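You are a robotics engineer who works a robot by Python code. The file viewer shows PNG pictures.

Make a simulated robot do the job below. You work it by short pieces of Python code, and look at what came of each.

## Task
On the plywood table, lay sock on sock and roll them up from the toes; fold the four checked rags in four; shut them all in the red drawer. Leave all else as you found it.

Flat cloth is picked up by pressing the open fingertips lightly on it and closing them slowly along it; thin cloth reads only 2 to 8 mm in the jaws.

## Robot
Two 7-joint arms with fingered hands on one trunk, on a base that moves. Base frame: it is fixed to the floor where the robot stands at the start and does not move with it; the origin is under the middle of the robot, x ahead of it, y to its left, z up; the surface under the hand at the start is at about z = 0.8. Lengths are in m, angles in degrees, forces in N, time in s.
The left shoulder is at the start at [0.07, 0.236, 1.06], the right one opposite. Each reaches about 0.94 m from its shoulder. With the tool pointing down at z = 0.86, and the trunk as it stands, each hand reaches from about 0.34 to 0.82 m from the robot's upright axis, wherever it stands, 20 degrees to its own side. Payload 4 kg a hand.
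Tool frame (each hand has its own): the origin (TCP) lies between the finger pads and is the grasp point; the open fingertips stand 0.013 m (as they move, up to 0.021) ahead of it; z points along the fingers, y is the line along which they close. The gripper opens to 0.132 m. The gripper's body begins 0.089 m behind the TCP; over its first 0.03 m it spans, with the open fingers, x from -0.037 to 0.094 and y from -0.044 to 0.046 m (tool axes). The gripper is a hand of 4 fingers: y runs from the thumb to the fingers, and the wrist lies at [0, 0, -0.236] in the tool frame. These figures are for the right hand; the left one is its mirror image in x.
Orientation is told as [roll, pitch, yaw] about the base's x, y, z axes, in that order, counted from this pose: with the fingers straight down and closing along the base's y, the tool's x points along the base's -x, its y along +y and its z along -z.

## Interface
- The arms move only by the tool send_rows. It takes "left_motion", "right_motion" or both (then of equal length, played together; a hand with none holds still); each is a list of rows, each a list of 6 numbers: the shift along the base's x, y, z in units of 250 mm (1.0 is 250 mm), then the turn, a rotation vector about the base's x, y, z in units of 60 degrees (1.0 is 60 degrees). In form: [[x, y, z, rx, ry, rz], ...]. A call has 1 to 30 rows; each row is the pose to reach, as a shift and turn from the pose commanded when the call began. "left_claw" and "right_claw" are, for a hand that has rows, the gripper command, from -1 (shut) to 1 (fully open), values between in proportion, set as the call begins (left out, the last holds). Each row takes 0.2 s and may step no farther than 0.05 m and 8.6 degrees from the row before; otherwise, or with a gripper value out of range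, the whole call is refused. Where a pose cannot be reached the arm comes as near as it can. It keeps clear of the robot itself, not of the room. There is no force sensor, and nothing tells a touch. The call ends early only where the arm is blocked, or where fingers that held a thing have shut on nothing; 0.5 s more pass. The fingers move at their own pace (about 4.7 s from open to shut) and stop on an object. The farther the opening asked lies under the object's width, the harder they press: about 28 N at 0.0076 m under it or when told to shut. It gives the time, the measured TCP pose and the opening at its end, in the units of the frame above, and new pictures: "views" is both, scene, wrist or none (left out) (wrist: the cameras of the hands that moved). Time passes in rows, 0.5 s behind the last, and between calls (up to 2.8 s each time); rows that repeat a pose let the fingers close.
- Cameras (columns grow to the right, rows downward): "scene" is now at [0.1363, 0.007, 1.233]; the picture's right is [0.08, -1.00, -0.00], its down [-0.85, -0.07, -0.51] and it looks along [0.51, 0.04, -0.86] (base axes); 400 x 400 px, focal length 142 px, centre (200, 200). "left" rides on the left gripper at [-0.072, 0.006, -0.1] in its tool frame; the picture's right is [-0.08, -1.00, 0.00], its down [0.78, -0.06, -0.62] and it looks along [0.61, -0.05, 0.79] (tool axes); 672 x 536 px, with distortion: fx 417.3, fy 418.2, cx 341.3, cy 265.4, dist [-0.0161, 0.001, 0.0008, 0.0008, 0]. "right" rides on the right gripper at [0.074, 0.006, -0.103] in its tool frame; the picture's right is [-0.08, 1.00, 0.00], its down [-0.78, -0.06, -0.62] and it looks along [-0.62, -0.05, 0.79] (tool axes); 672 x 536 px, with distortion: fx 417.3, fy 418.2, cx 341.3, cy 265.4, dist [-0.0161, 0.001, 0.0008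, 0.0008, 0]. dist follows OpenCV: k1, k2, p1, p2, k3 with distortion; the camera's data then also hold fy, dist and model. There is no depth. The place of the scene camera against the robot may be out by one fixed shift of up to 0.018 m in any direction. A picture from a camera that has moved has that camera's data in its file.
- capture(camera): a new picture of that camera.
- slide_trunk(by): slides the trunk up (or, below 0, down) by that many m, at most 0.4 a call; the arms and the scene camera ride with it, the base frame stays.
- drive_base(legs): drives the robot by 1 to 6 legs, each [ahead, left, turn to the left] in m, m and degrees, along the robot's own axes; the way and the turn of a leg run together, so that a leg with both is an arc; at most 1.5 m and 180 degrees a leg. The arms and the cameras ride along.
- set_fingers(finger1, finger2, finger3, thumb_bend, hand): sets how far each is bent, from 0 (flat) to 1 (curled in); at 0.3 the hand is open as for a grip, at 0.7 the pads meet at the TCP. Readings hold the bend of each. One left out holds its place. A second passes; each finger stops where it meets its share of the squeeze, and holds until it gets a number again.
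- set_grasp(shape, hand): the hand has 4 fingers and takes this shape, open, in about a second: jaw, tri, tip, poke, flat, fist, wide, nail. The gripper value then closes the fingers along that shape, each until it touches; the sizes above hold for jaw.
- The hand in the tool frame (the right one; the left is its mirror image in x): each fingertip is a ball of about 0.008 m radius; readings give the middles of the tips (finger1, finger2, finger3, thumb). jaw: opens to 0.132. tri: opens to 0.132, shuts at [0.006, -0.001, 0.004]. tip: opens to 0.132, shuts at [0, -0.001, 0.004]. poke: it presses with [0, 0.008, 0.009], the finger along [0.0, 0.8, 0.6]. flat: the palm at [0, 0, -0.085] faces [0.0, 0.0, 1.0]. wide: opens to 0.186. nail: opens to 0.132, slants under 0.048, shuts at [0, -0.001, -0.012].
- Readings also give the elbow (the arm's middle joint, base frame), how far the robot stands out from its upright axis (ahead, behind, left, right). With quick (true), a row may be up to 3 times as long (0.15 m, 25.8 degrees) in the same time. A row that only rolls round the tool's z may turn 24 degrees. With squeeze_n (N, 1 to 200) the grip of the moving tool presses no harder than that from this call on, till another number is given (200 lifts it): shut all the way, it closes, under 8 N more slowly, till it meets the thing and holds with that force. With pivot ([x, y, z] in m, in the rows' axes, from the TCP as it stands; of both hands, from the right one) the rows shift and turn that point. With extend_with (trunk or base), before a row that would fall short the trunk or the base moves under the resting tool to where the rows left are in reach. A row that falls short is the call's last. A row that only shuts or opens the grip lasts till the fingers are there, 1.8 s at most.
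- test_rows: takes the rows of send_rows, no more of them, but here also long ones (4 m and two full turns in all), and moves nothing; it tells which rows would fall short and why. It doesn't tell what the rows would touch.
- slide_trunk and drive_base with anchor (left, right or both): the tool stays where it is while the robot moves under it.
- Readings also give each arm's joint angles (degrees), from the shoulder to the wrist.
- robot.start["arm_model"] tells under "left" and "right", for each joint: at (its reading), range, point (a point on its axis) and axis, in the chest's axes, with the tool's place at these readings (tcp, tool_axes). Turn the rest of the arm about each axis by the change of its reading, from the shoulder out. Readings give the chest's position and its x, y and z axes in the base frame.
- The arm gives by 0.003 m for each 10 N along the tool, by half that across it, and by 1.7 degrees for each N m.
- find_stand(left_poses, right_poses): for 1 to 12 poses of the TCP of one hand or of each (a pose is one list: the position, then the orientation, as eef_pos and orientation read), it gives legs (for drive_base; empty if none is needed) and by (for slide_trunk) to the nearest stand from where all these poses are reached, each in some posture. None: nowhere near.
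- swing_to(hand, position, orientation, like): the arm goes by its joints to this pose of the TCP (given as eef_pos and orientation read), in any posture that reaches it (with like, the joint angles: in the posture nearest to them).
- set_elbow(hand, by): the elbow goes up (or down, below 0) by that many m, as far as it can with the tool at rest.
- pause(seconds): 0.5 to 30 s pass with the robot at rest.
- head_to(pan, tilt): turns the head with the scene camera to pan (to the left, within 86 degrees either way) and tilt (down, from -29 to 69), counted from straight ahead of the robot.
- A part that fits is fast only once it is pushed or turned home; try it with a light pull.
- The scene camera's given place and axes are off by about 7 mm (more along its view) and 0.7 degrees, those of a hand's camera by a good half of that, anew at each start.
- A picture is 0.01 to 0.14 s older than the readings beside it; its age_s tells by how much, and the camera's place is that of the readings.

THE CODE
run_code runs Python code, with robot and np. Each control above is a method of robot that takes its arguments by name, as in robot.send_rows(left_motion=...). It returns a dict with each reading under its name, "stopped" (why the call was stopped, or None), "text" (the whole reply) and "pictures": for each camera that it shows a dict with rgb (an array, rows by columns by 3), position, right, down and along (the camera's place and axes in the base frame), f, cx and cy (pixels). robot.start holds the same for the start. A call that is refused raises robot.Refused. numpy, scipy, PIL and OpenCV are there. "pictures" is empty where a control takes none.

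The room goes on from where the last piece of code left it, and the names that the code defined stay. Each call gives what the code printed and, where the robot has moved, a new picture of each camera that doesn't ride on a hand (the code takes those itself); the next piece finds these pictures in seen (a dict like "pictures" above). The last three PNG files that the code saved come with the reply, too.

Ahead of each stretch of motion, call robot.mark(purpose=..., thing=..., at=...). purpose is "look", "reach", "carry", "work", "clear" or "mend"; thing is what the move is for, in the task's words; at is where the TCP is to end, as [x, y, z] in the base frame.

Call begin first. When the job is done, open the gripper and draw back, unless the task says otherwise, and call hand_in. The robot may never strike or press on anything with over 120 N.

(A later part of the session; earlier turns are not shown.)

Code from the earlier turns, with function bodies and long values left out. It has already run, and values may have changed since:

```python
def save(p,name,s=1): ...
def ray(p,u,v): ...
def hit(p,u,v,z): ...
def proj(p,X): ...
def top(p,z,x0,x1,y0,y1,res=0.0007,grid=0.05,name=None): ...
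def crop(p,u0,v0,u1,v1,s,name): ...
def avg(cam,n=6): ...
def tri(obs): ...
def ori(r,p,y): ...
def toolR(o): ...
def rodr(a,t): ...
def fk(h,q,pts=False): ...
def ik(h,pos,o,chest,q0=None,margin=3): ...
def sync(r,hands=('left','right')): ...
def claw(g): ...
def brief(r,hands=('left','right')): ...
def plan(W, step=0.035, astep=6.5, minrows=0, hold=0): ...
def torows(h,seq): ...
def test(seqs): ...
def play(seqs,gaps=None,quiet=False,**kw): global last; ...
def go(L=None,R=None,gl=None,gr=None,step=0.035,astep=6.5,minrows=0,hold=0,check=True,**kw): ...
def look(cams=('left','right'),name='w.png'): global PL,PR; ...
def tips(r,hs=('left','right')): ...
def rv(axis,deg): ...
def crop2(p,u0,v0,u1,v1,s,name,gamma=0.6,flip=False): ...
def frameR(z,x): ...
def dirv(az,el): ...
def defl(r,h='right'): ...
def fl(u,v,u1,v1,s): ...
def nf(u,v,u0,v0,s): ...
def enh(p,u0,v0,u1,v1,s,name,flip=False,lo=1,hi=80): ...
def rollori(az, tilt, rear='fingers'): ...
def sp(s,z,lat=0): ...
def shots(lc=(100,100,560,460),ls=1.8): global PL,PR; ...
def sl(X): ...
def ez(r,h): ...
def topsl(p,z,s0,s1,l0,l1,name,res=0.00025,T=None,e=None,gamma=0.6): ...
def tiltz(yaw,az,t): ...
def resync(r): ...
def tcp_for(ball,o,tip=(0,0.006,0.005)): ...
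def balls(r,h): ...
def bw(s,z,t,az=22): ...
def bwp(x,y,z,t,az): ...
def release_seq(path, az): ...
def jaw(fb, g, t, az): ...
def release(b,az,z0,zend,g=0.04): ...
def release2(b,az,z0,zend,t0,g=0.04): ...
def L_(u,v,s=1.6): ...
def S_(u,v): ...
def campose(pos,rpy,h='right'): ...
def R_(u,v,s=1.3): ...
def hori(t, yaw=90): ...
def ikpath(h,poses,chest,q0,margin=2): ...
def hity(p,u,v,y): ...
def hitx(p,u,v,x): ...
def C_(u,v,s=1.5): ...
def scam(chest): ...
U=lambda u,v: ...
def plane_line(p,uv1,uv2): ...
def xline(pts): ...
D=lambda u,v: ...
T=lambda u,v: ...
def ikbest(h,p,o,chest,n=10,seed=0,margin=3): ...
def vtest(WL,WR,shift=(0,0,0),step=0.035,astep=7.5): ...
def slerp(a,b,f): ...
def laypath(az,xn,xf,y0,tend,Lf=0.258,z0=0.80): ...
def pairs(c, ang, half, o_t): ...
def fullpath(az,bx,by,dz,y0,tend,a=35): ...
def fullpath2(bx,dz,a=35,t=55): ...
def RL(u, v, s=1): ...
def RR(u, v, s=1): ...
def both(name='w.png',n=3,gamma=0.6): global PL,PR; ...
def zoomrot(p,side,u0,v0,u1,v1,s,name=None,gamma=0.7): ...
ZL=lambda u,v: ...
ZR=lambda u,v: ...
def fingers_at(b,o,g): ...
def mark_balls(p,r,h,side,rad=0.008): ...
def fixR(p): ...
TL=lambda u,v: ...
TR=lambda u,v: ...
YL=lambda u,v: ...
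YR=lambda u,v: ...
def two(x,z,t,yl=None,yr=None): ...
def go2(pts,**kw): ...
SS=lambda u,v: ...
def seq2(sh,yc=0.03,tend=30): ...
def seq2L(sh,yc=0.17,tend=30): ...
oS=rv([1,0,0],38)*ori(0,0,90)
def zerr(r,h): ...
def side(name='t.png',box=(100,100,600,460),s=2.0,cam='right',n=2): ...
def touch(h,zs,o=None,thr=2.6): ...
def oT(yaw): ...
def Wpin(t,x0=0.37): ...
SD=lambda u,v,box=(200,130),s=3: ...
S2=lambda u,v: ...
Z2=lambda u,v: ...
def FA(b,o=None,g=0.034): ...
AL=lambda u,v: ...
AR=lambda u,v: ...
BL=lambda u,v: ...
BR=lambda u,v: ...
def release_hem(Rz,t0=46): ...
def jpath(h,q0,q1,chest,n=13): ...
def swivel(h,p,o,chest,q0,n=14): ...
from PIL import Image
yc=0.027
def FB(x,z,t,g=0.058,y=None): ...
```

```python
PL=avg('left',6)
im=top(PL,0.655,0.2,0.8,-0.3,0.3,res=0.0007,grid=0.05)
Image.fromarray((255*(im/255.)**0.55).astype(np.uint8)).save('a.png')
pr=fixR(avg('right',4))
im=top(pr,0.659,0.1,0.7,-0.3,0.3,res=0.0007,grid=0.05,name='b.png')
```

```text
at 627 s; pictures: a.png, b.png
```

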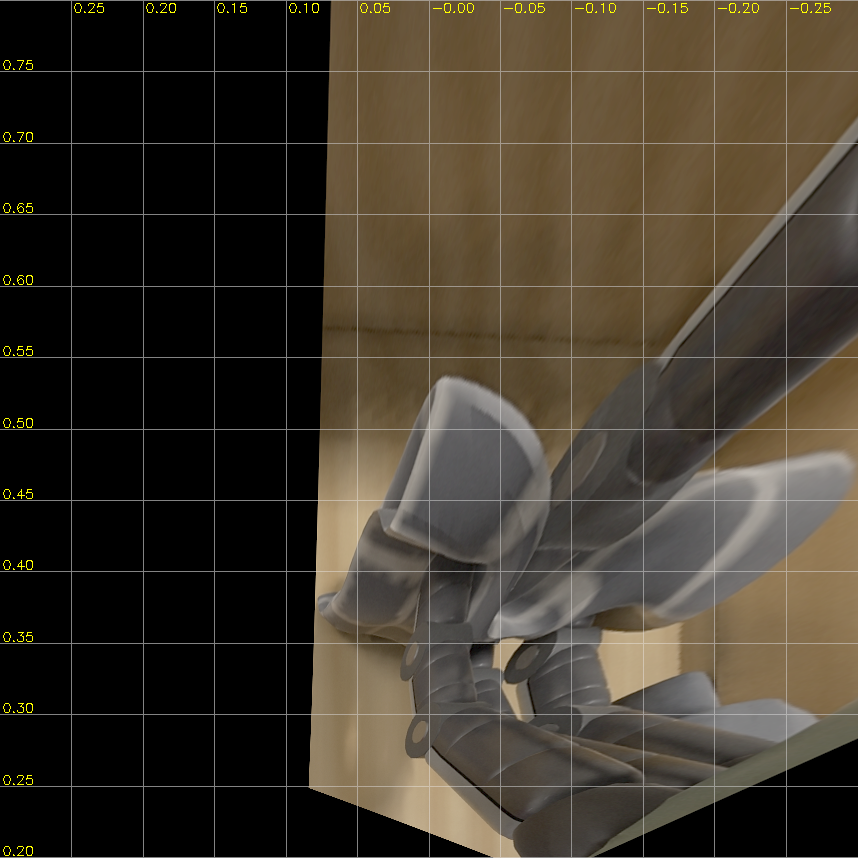

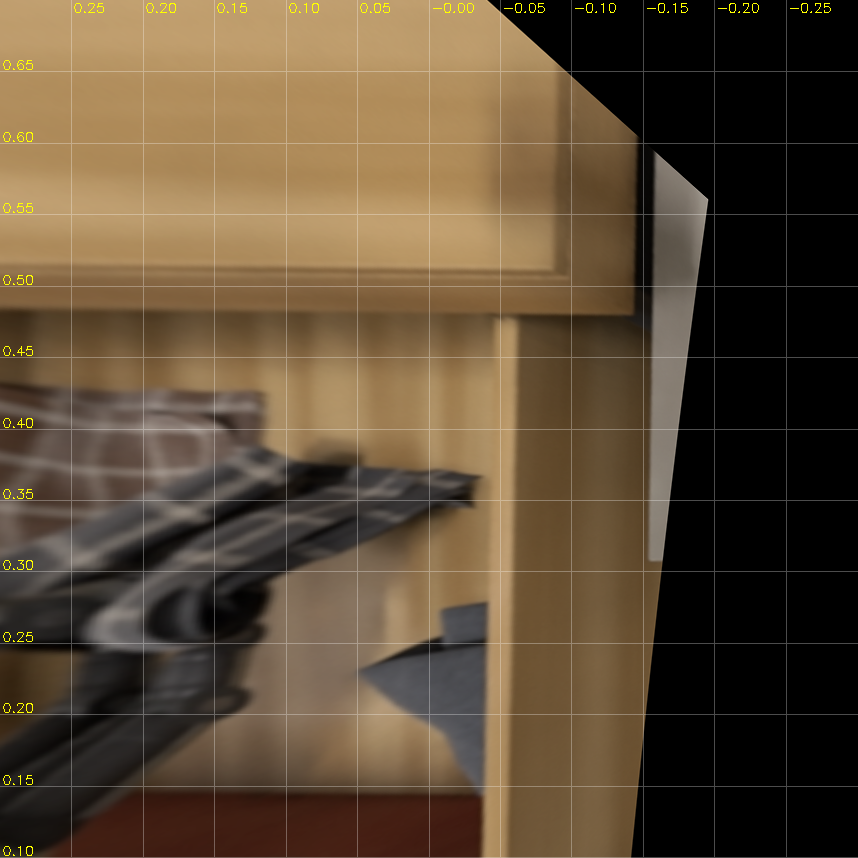

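```python
r=go(L=[([0.284,yc,0.703],hori(46)),([0.284,yc,0.685],hori(42))],step=0.01)
p=side('t.png',box=(170,220,420,460),s=4,n=4); both(); print(balls(r,'left'))
```

```text
left [0.2842 0.0267 0.6858] [-42.1, 0.1, 89.9] err [ 0.2 -0.3  0.8] gap 0.0 q [77.5, 28.7, -124.3, 121.8, -56.7, -72.0, -3.6]
[[0.2897 0.0495 0.6852]
 [0.2822 0.0268 0.6731]
 [0.2886 0.004  0.6846]
 [0.2912 0.0266 0.6877]]
at 628 s; pictures: scene, t.png, w.png
```

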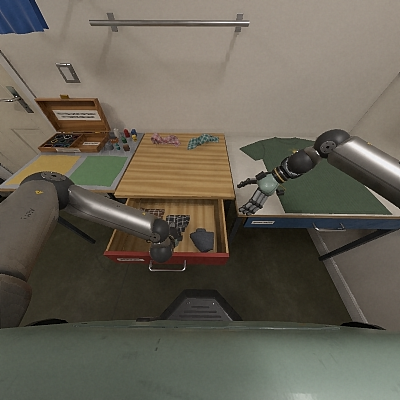

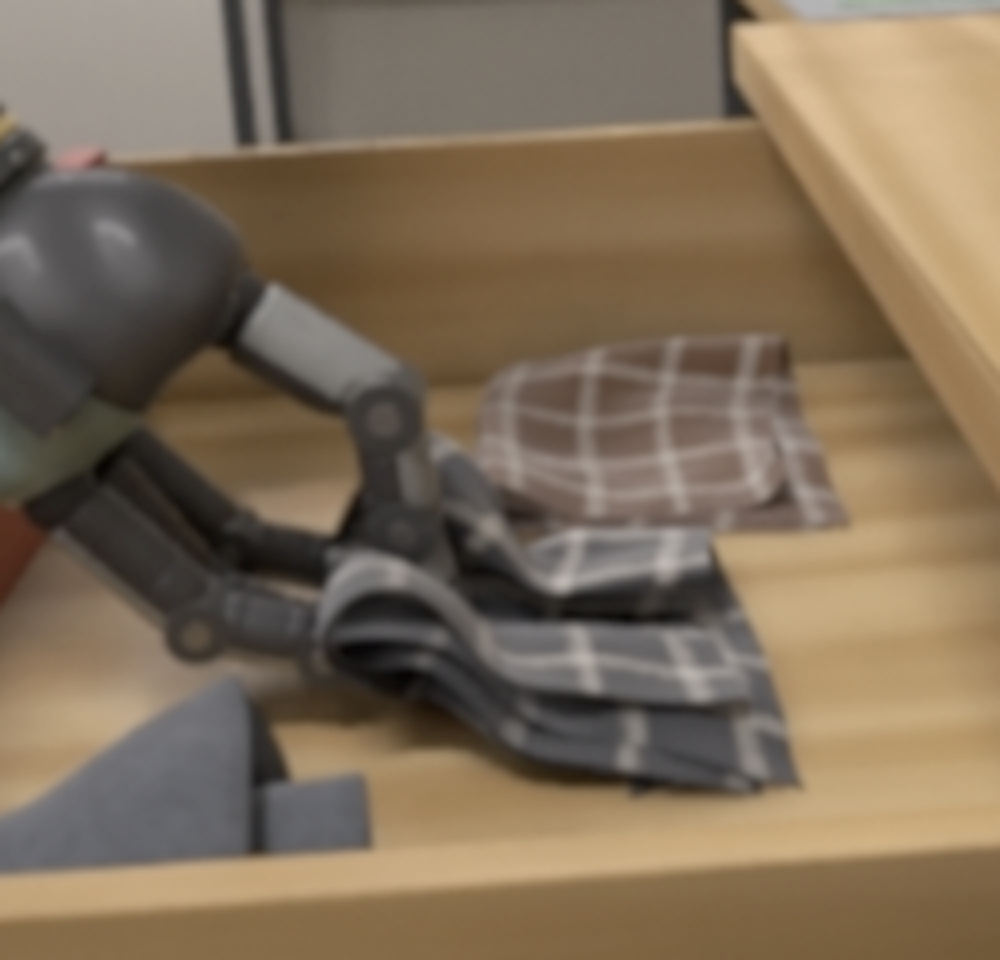

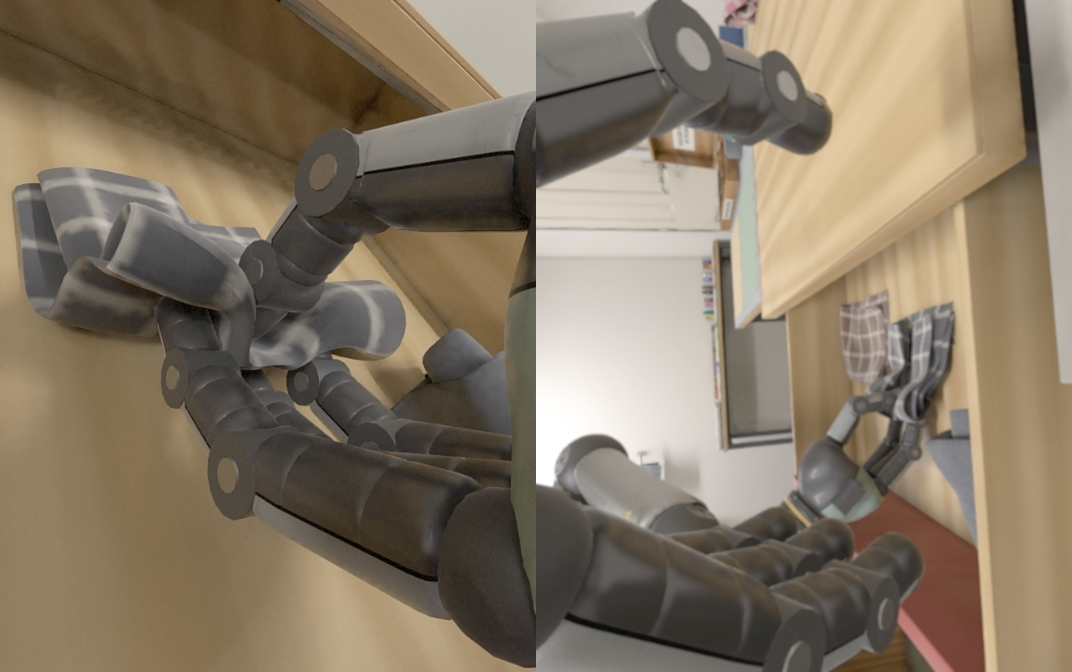

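```python
robot.mark(purpose='mend',thing='folded dark rag',at=[0.252,yc,0.712])
r=go(L=[([0.277,yc,0.708],hori(39)),([0.253,yc,0.716],hori(32))],step=0.009)
p=side('t.png',box=(170,280,380,460),s=5,n=5); both(); print(balls(r,'left'))
```

```text
left [0.2524 0.0264 0.7168] [-32.1, -0.1, 89.9] err [-0.6 -0.6  0.8] gap 0.0 q [80.3, 28.2, -116.3, 128.4, -78.4, -57.4, 13.9]
[[0.2578 0.0492 0.7153]
 [0.248  0.0263 0.7044]
 [0.2566 0.0037 0.7148]
 [0.2597 0.0263 0.7175]]
at 630 s; pictures: scene, t.png, w.png
```

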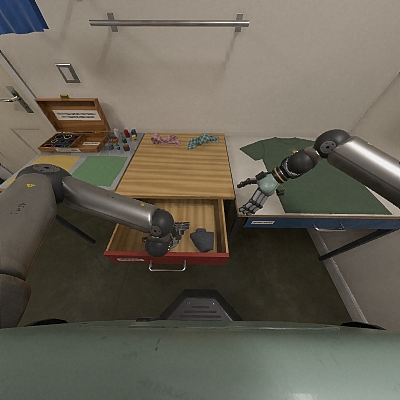

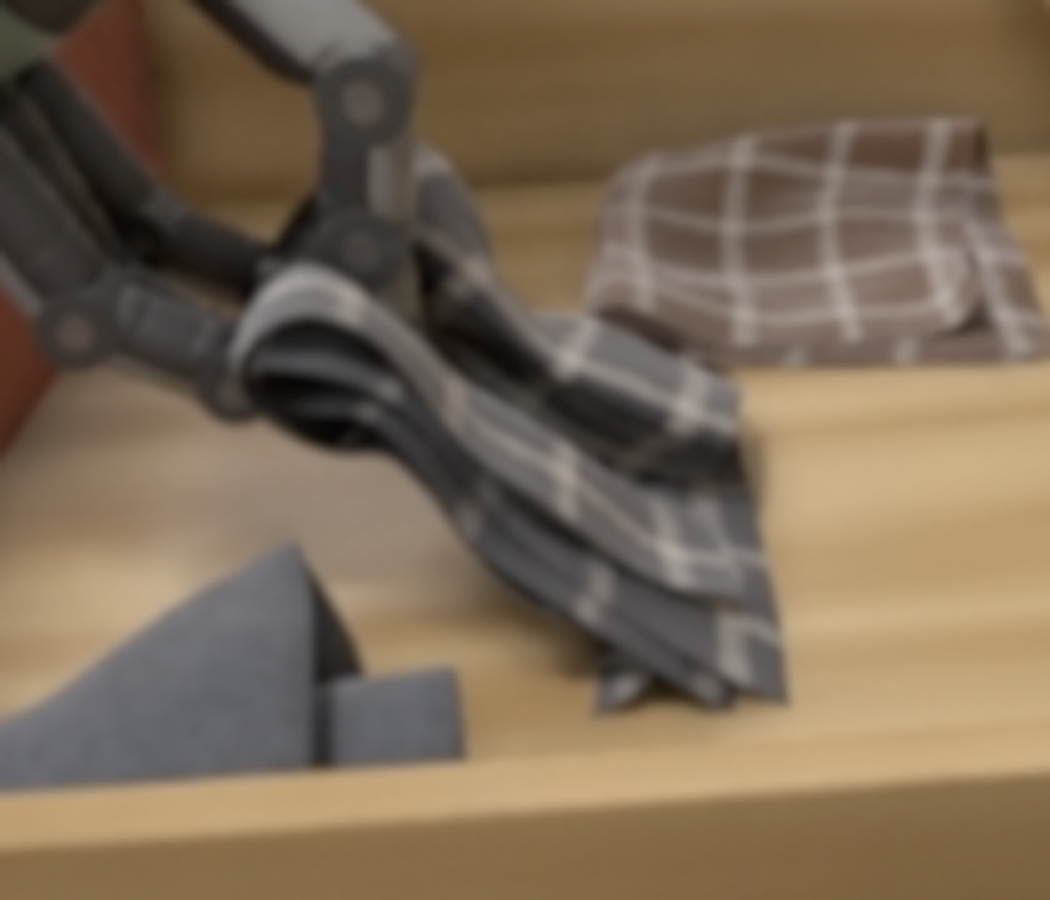

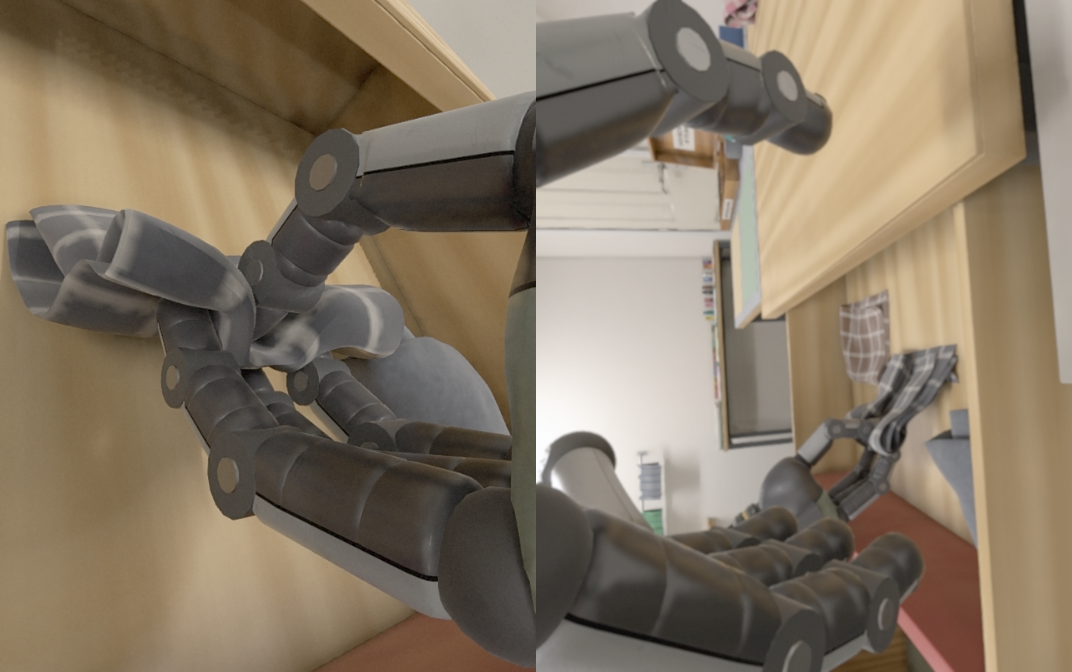

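```python
oR=lambda t,a: rv([1,0,0],-a)*hori(t)
r=go(L=[([0.268,yc,0.730],oR(40,14)),([0.30,yc,0.733],oR(46,27))],step=0.012,astep=5)
p=side('t.png',box=(200,240,410,450),s=4.5,n=5); both(); print(balls(r,'left'))
```

```text
left [0.3002 0.0277 0.7338] [-46.1, 27.0, 90.1] err [0.2 0.7 0.8] gap 0.0 q [69.3, 55.2, -129.0, 128.3, 30.7, -50.2, -77.1]
[[0.3057 0.0479 0.7233]
 [0.299  0.0217 0.7222]
 [0.3048 0.0071 0.7433]
 [0.3071 0.0287 0.736 ]]
at 633 s; pictures: scene, t.png, w.png
```

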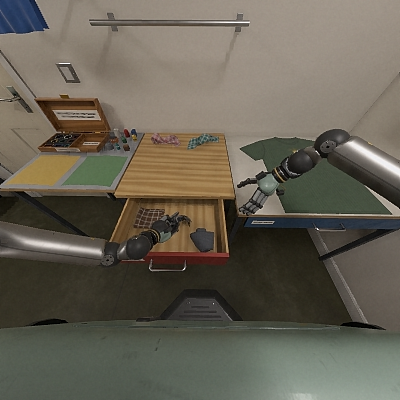

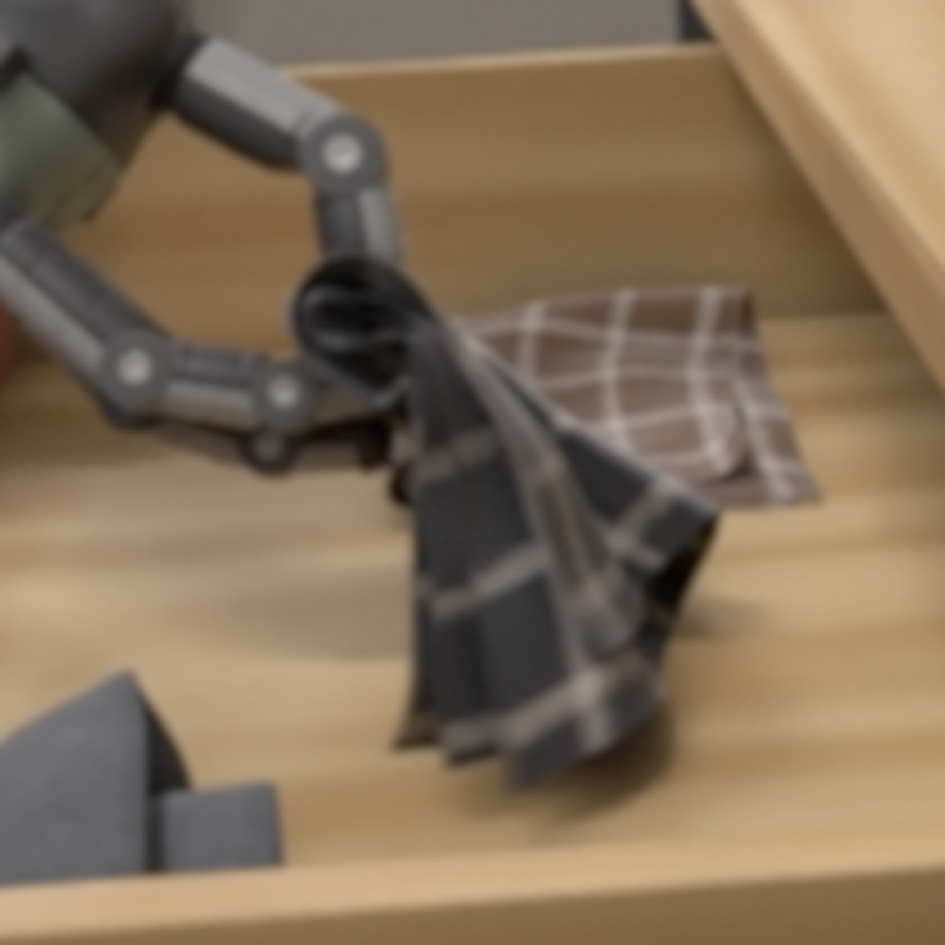

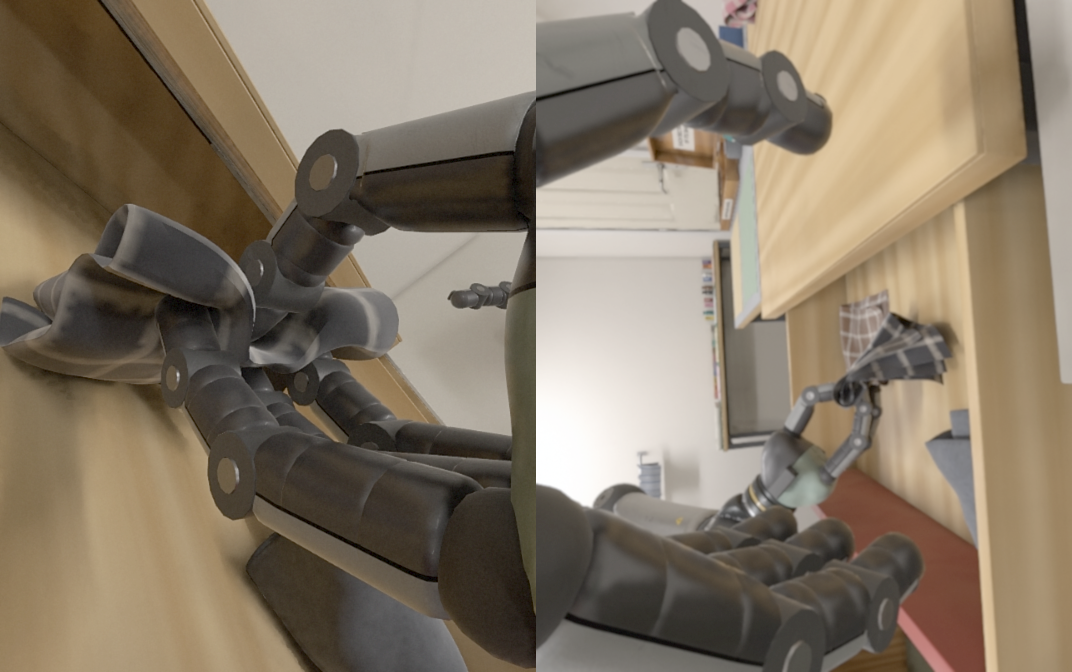

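```python
r=go(L=[([0.325,0.008,0.757],oR(48,22)),([0.372,-0.035,0.755],oR(50,20)),([0.372,-0.037,0.743],oR(50,20)),([0.345,-0.018,0.730],oR(49,20)),([0.31,0.006,0.716],oR(46,18))],step=[0.02,0.02,0.012,0.016,0.016],astep=5)
p=side('t.png',box=(200,240,410,450),s=4.5,n=5); both(); print(balls(r,'left'))
```

```text
left [0.3099 0.0061 0.7163] [-46.1, 17.9, 90.1] err [-0.1  0.1  0.3] gap 0.0 q [68.1, 47.1, -125.1, 125.0, 23.5, -61.9, -75.9]
[[ 0.3154  0.0278  0.7091]
 [ 0.3087  0.002   0.7039]
 [ 0.3145 -0.0158  0.7224]
 [ 0.3168  0.0068  0.7186]]
at 637 s; pictures: scene, t.png, w.png
```

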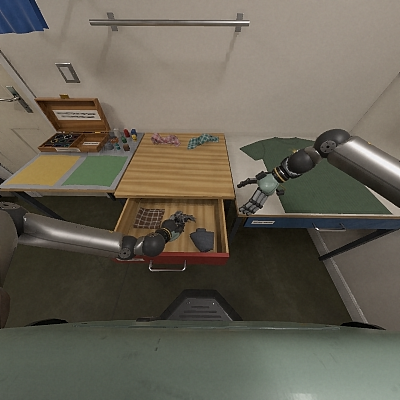

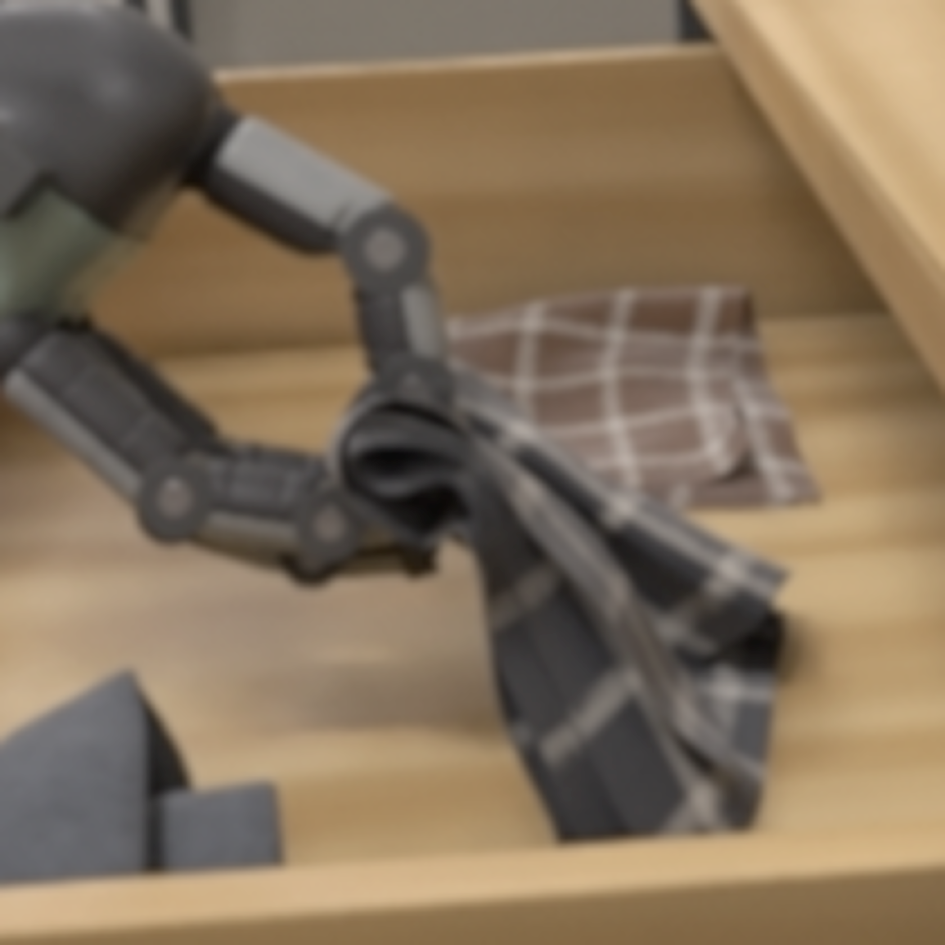

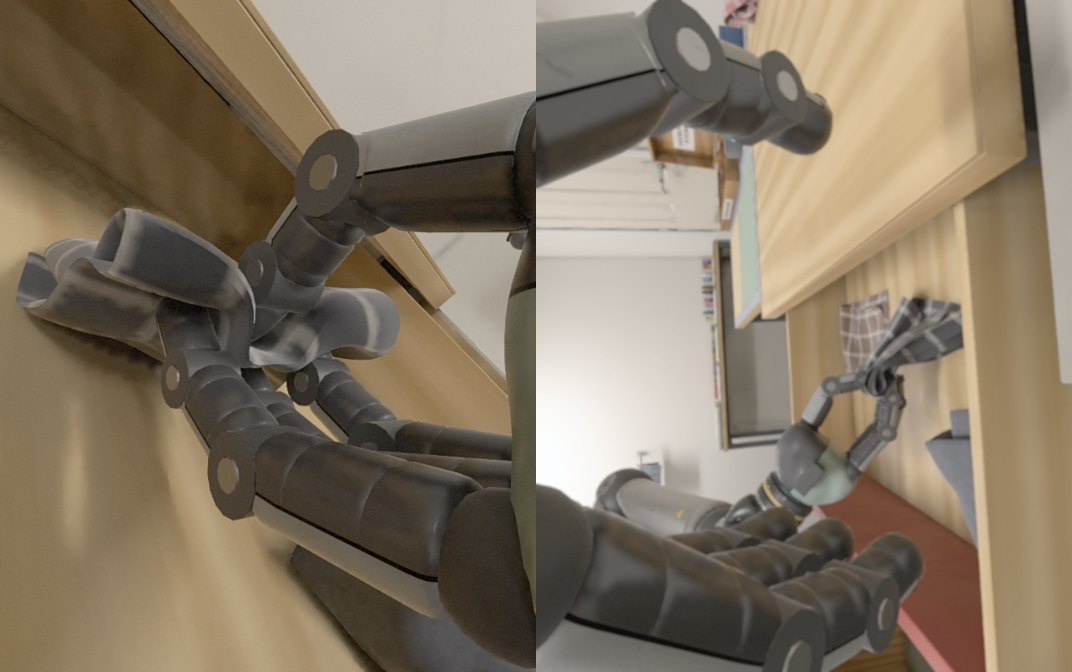

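```python
r=go(L=[([0.283,0.024,0.705],oR(40,13)),([0.262,0.036,0.69],oR(32,5))],step=0.012,astep=5)
p=side('t.png',box=(170,280,380,460),s=5,n=5); both(); print(balls(r,'left'))
```

```text
left [0.2613 0.0361 0.6913] [-31.8, 5.2, 90.1] err [-0.7  0.1  1.3] gap 0.0 q [60.2, 46.5, -98.0, 126.6, -54.1, -62.8, -28.2]
[[0.2666 0.0587 0.6877]
 [0.2569 0.0349 0.679 ]
 [0.2655 0.0133 0.6914]
 [0.2686 0.0361 0.6919]]
at 639 s; pictures: scene, t.png, w.png
```

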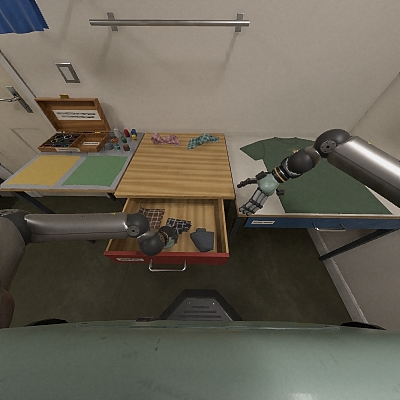

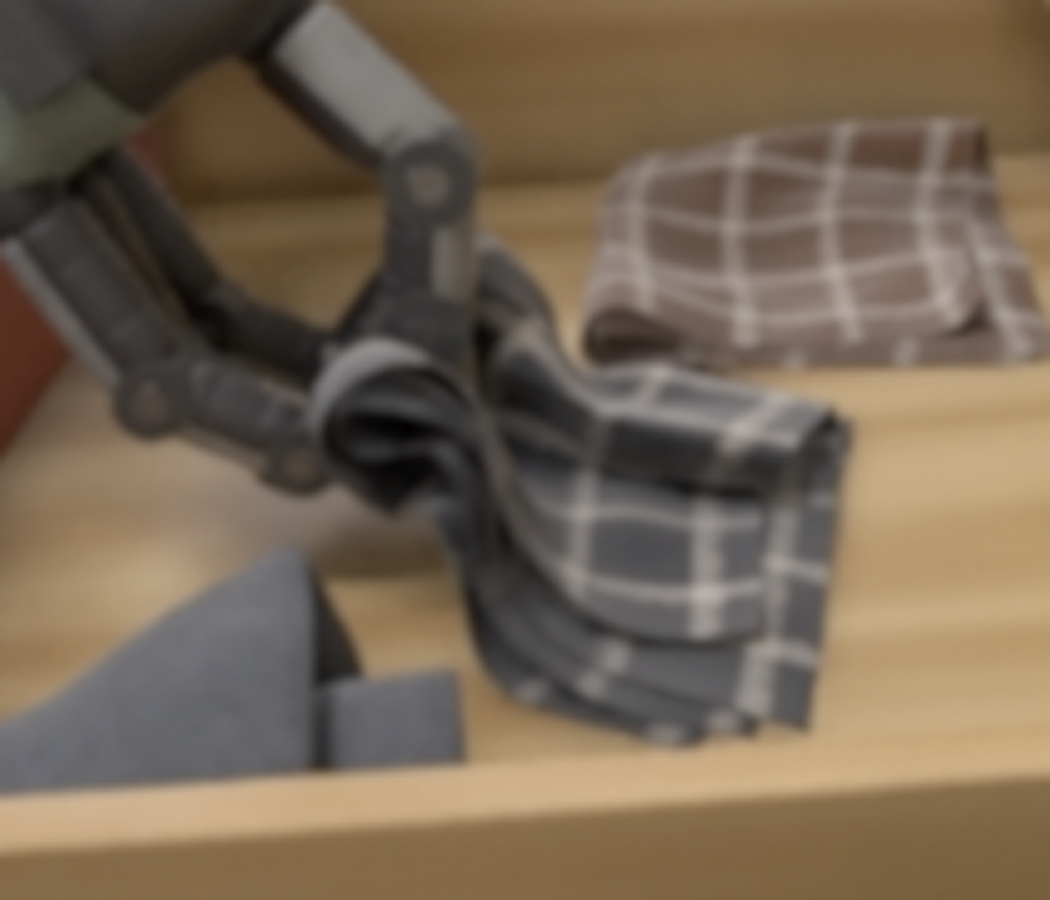

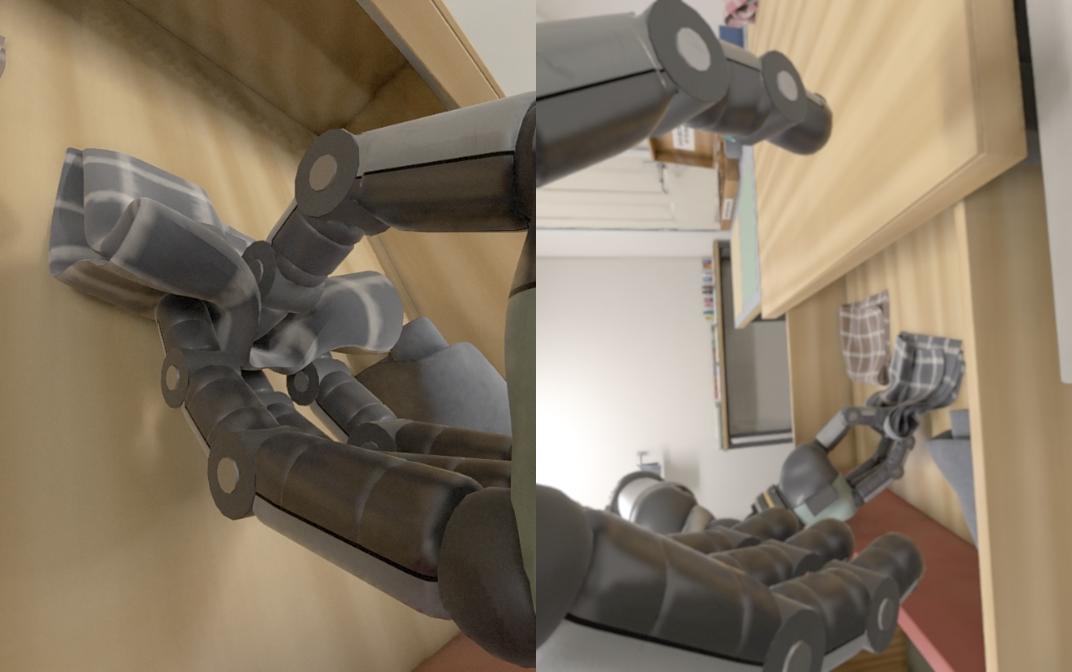

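```python
robot.mark(purpose='carry',thing='folded dark rag',at=[0.43,0.0,0.685])
oY=lambda t,a: rv([0,0,1],a)*hori(t)
r=go(L=[([0.285,0.028,0.685],oY(41,-4)),([0.345,0.016,0.684],oY(48,-6))],step=0.012,astep=5)
p=side('t.png',box=(200,240,430,460),s=4.5,n=5); both(); print(balls(r,'left'),r['left_elbow'])
```

```text
left [0.3451 0.0157 0.6844] [-48.1, 0.0, 83.9] err [ 0.1 -0.3  0.4] gap 0.0 q [81.2, 32.7, -135.8, 116.2, -1.9, -67.8, -54.7]
[[ 0.353   0.0378  0.6844]
 [ 0.3443  0.0157  0.6713]
 [ 0.3472 -0.0074  0.6837]
 [ 0.3518  0.0149  0.687 ]] [0.191, 0.3001, 1.085]
at 641 s; pictures: scene, t.png, w.png
```

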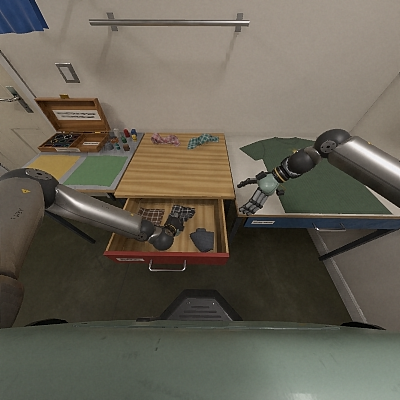

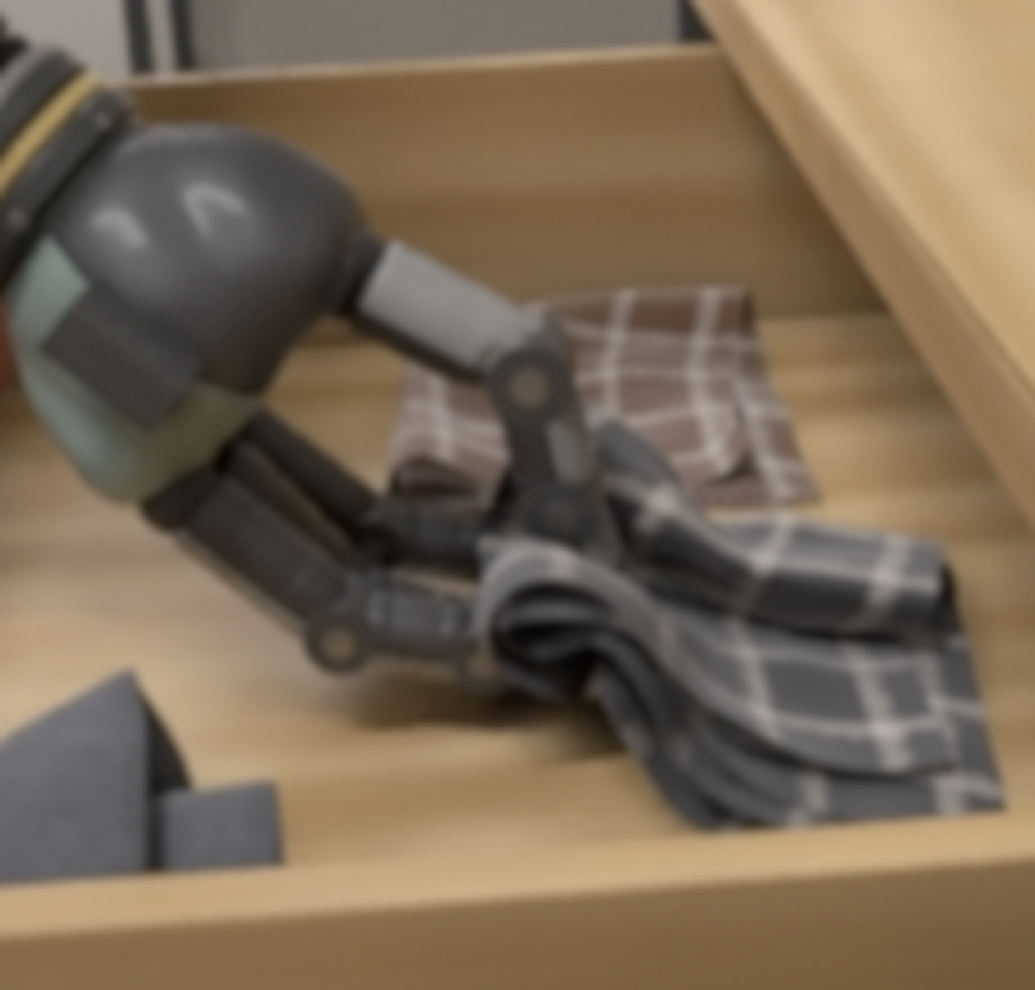

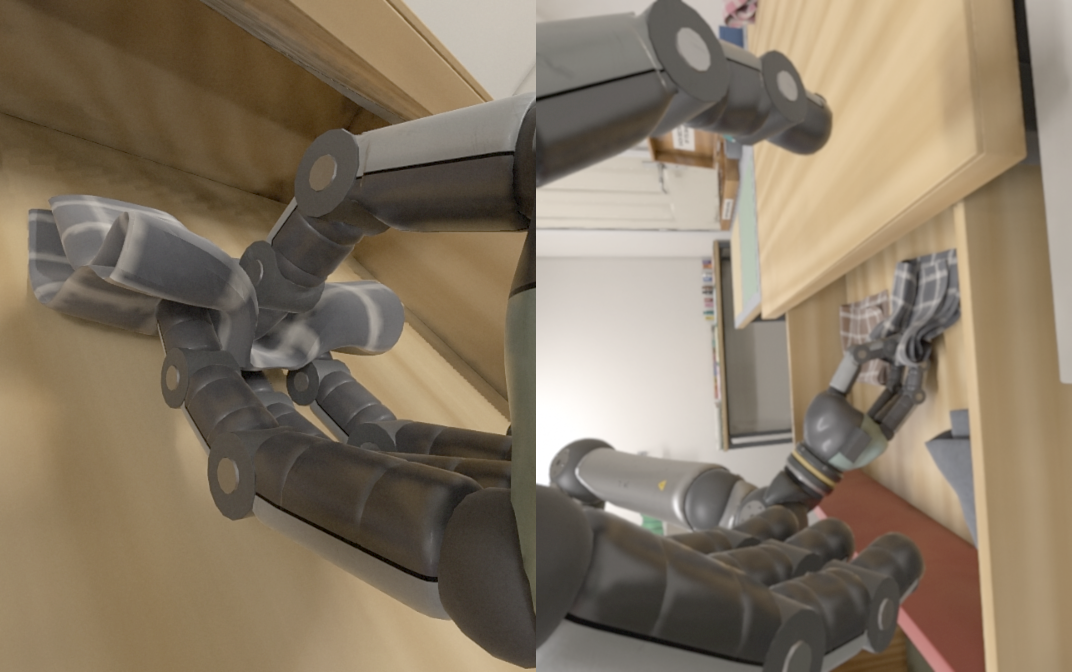

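```python
r=go(L=[([0.39,0.010,0.685],oY(53,-5)),([0.441,0.006,0.686],oY(56,-3))],step=0.012,astep=5)
p=side('t.png',box=(230,220,480,460),s=4,n=4); both(); print(balls(r,'left'),r['left_elbow'])
```

```text
left [0.4408 0.0056 0.6861] [-55.8, -0.1, 87.0] err [-0.2 -0.4  0.1] gap 0.0 q [80.1, 26.6, -133.7, 101.0, 1.1, -64.2, -54.3]
[[ 0.4475  0.0281  0.6869]
 [ 0.4418  0.0055  0.673 ]
 [ 0.4442 -0.0173  0.6859]
 [ 0.4472  0.0052  0.6896]] [0.206, 0.2659, 1.0771]
at 643 s; pictures: scene, t.png, w.png
```

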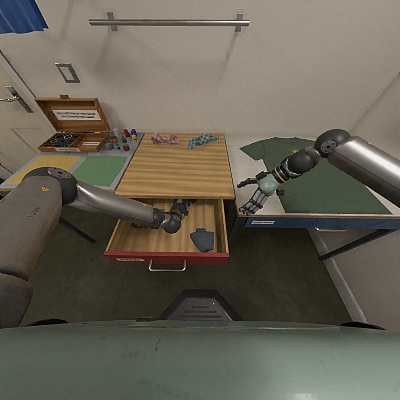

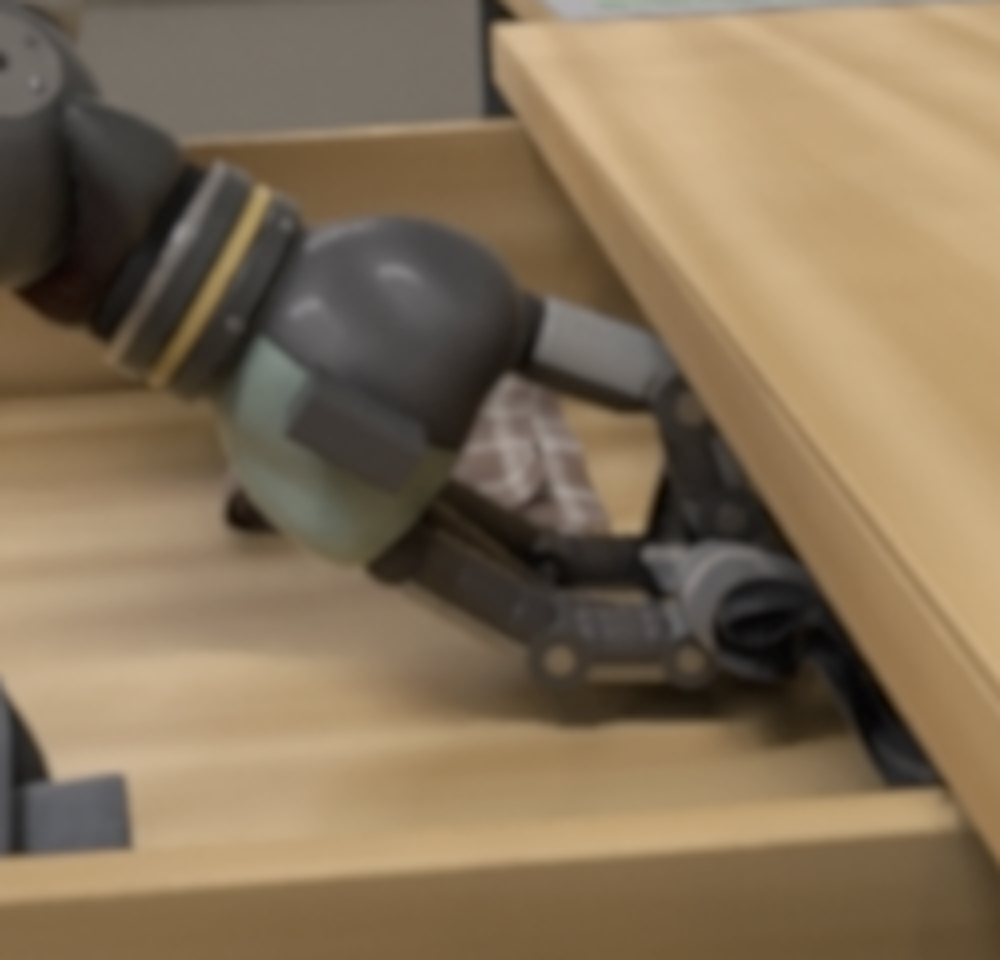

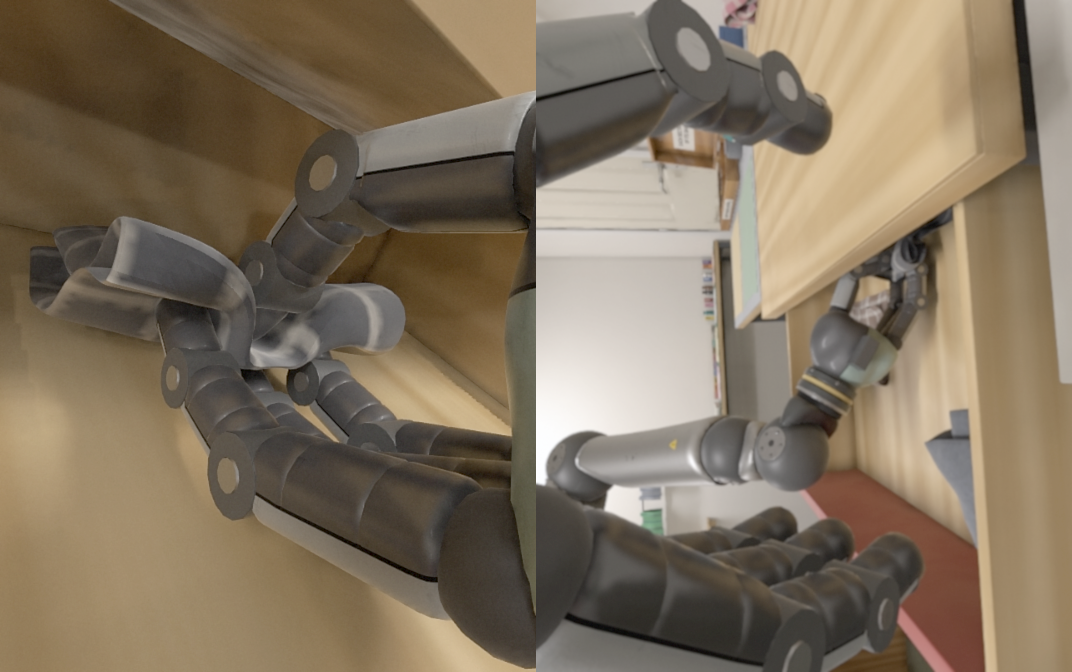

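```python
robot.mark(purpose='clear',thing='folded dark rag',at=[0.37,0.008,0.695])
prof=[(0.442,0.6735,56,0.004),(0.441,0.672,55,0.009),(0.439,0.671,53,0.015),(0.434,0.670,51,0.02),(0.426,0.669,50,0.024),(0.416,0.668,49,0.024),(0.404,0.668,47,0.024),(0.39,0.668,44,0.024),(0.375,0.67,41,0.024),(0.358,0.677,38,0.024)]
seq={'left':[fingers_at([x,0.006+(0.442-x)*0.05,z],oY(t,-3),g) for x,z,t,g in prof]}
r=play(seq,{'left':0.024})
p=side('t.png',box=(230,220,480,460),s=4,n=4); both(); print(balls(r,'left'),r['left_elbow'])
im=top(PL,0.665,0.3,0.6,-0.2,0.15,res=0.0004,grid=0.05)
Image.fromarray((255*(im/255.)**0.5).astype(np.uint8)).save('a.png')
```

```text
left [0.3704 0.009  0.6944] [-37.9, 0.0, 86.8] err [-0.3 -0.5  1.1] gap 0.025 q [70.6, 36.1, -104.9, 110.7, -46.6, -58.0, -36.5]
[[ 0.3589  0.0333  0.6779]
 [ 0.3577  0.0096  0.6779]
 [ 0.3564 -0.0132  0.6783]
 [ 0.3897  0.0081  0.7059]] [0.173, 0.311, 1.0469]
at 646 s; pictures: scene, t.png, w.png, a.png
```

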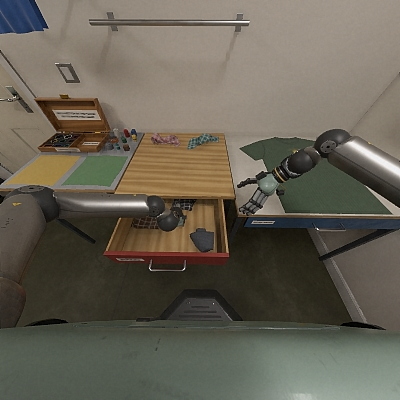

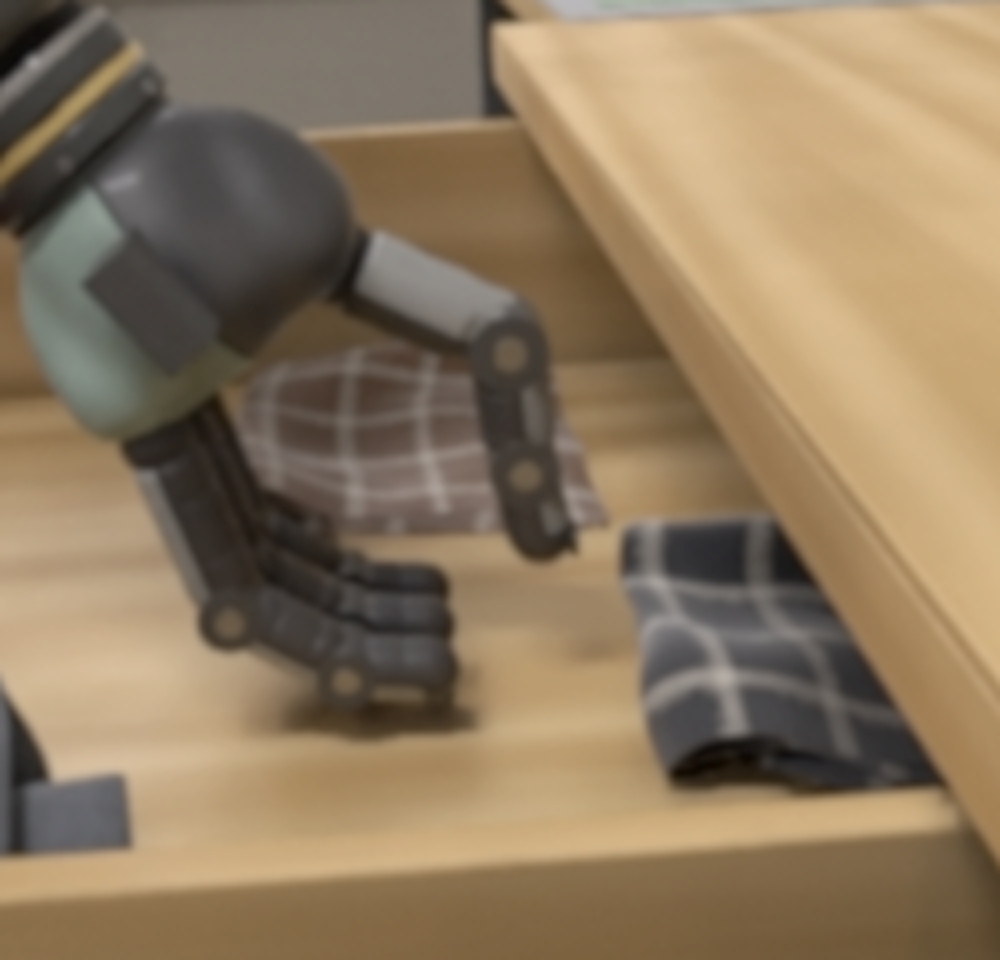

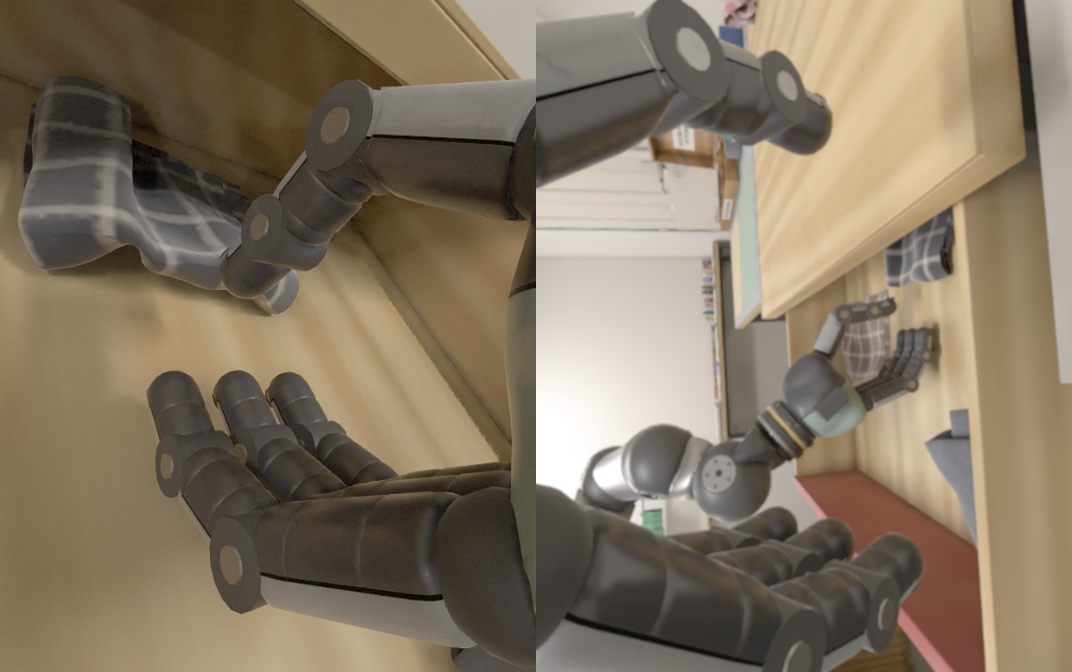

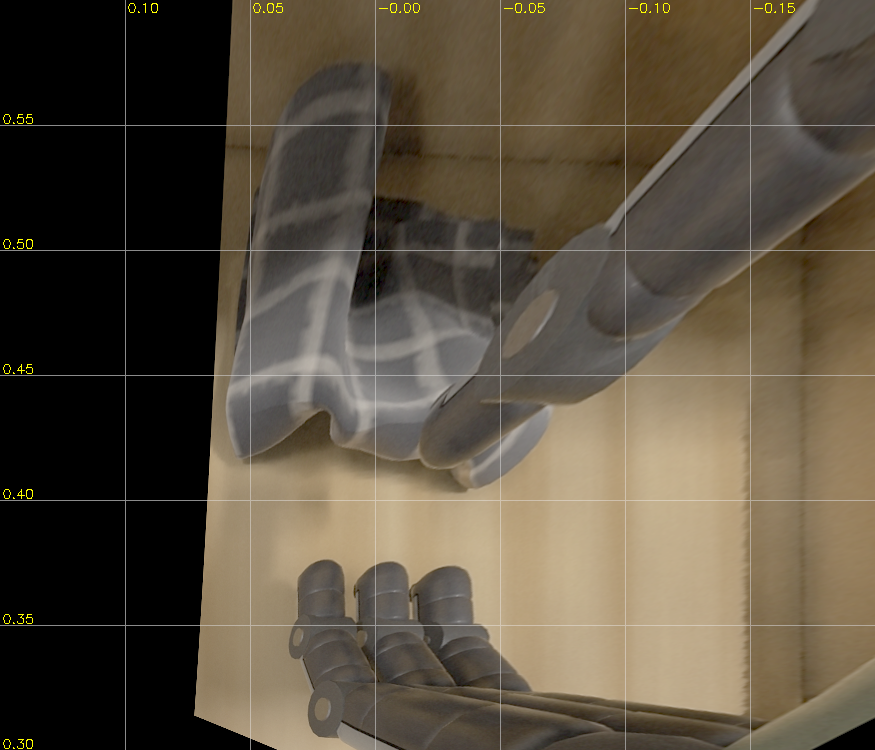

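```python
robot.mark(purpose='reach',thing='teal checked rag',at=[0.72,-0.02,0.95])
WL=[([0.335,0.008,0.765],hori(36)),([0.345,0.0,0.87],hori(36)),([0.44,-0.01,0.95],hori(38))]
WR=[([0.35,-0.275,0.895],slerp(oS,hori(38),0.25)),([0.38,-0.26,0.925],slerp(oS,hori(38),0.6)),([0.44,-0.24,0.95],hori(38))]
print(vtest(WL,WR))
r=go(L=WL,R=WR,gl=0.06,gr=0.06,astep=7)
r=robot.drive_base(legs=[[0.275,0,0]]); sync(r); last=r; brief(r); print(r['robot x, y, heading'],r['chest position'],r['stopped'])
both()
p=avg('scene',4); top(p,0.81,0.6,1.1,-0.35,0.35,res=0.0007,name='a.png')
```

```text
(9, 'every row is in reach')
left [ 0.4403 -0.0096  0.9511] [-38.0, -0.2, 90.1] err [0.3 0.4 1.1] gap 0.0592 q [117.1, 24.8, -113.1, 112.7, -68.4, -19.8, -3.2]
right [ 0.4406 -0.2387  0.9504] [-38.0, -0.2, 90.0] err [0.6 1.3 0.4] gap 0.0603 q [107.0, 34.6, -100.7, 113.9, -75.3, -25.0, -12.7]
left [ 0.7109 -0.0118  0.9497] [-38.1, -0.2, 90.3] err [0. 0. 0.] gap 0.0592 q [117.0, 24.7, -113.2, 112.6, -68.3, -20.1, -3.2]
right [ 0.711  -0.2407  0.95  ] [-37.9, 0.2, 90.1] err [0. 0. 0.] gap 0.0606 q [107.0, 34.3, -100.7, 113.6, -75.6, -24.9, -12.8]
[0.0881, -0.1056, -0.5] [0.0951, -0.1037, 1.1552] None
at 651 s; pictures: scene, w.png, a.png
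```

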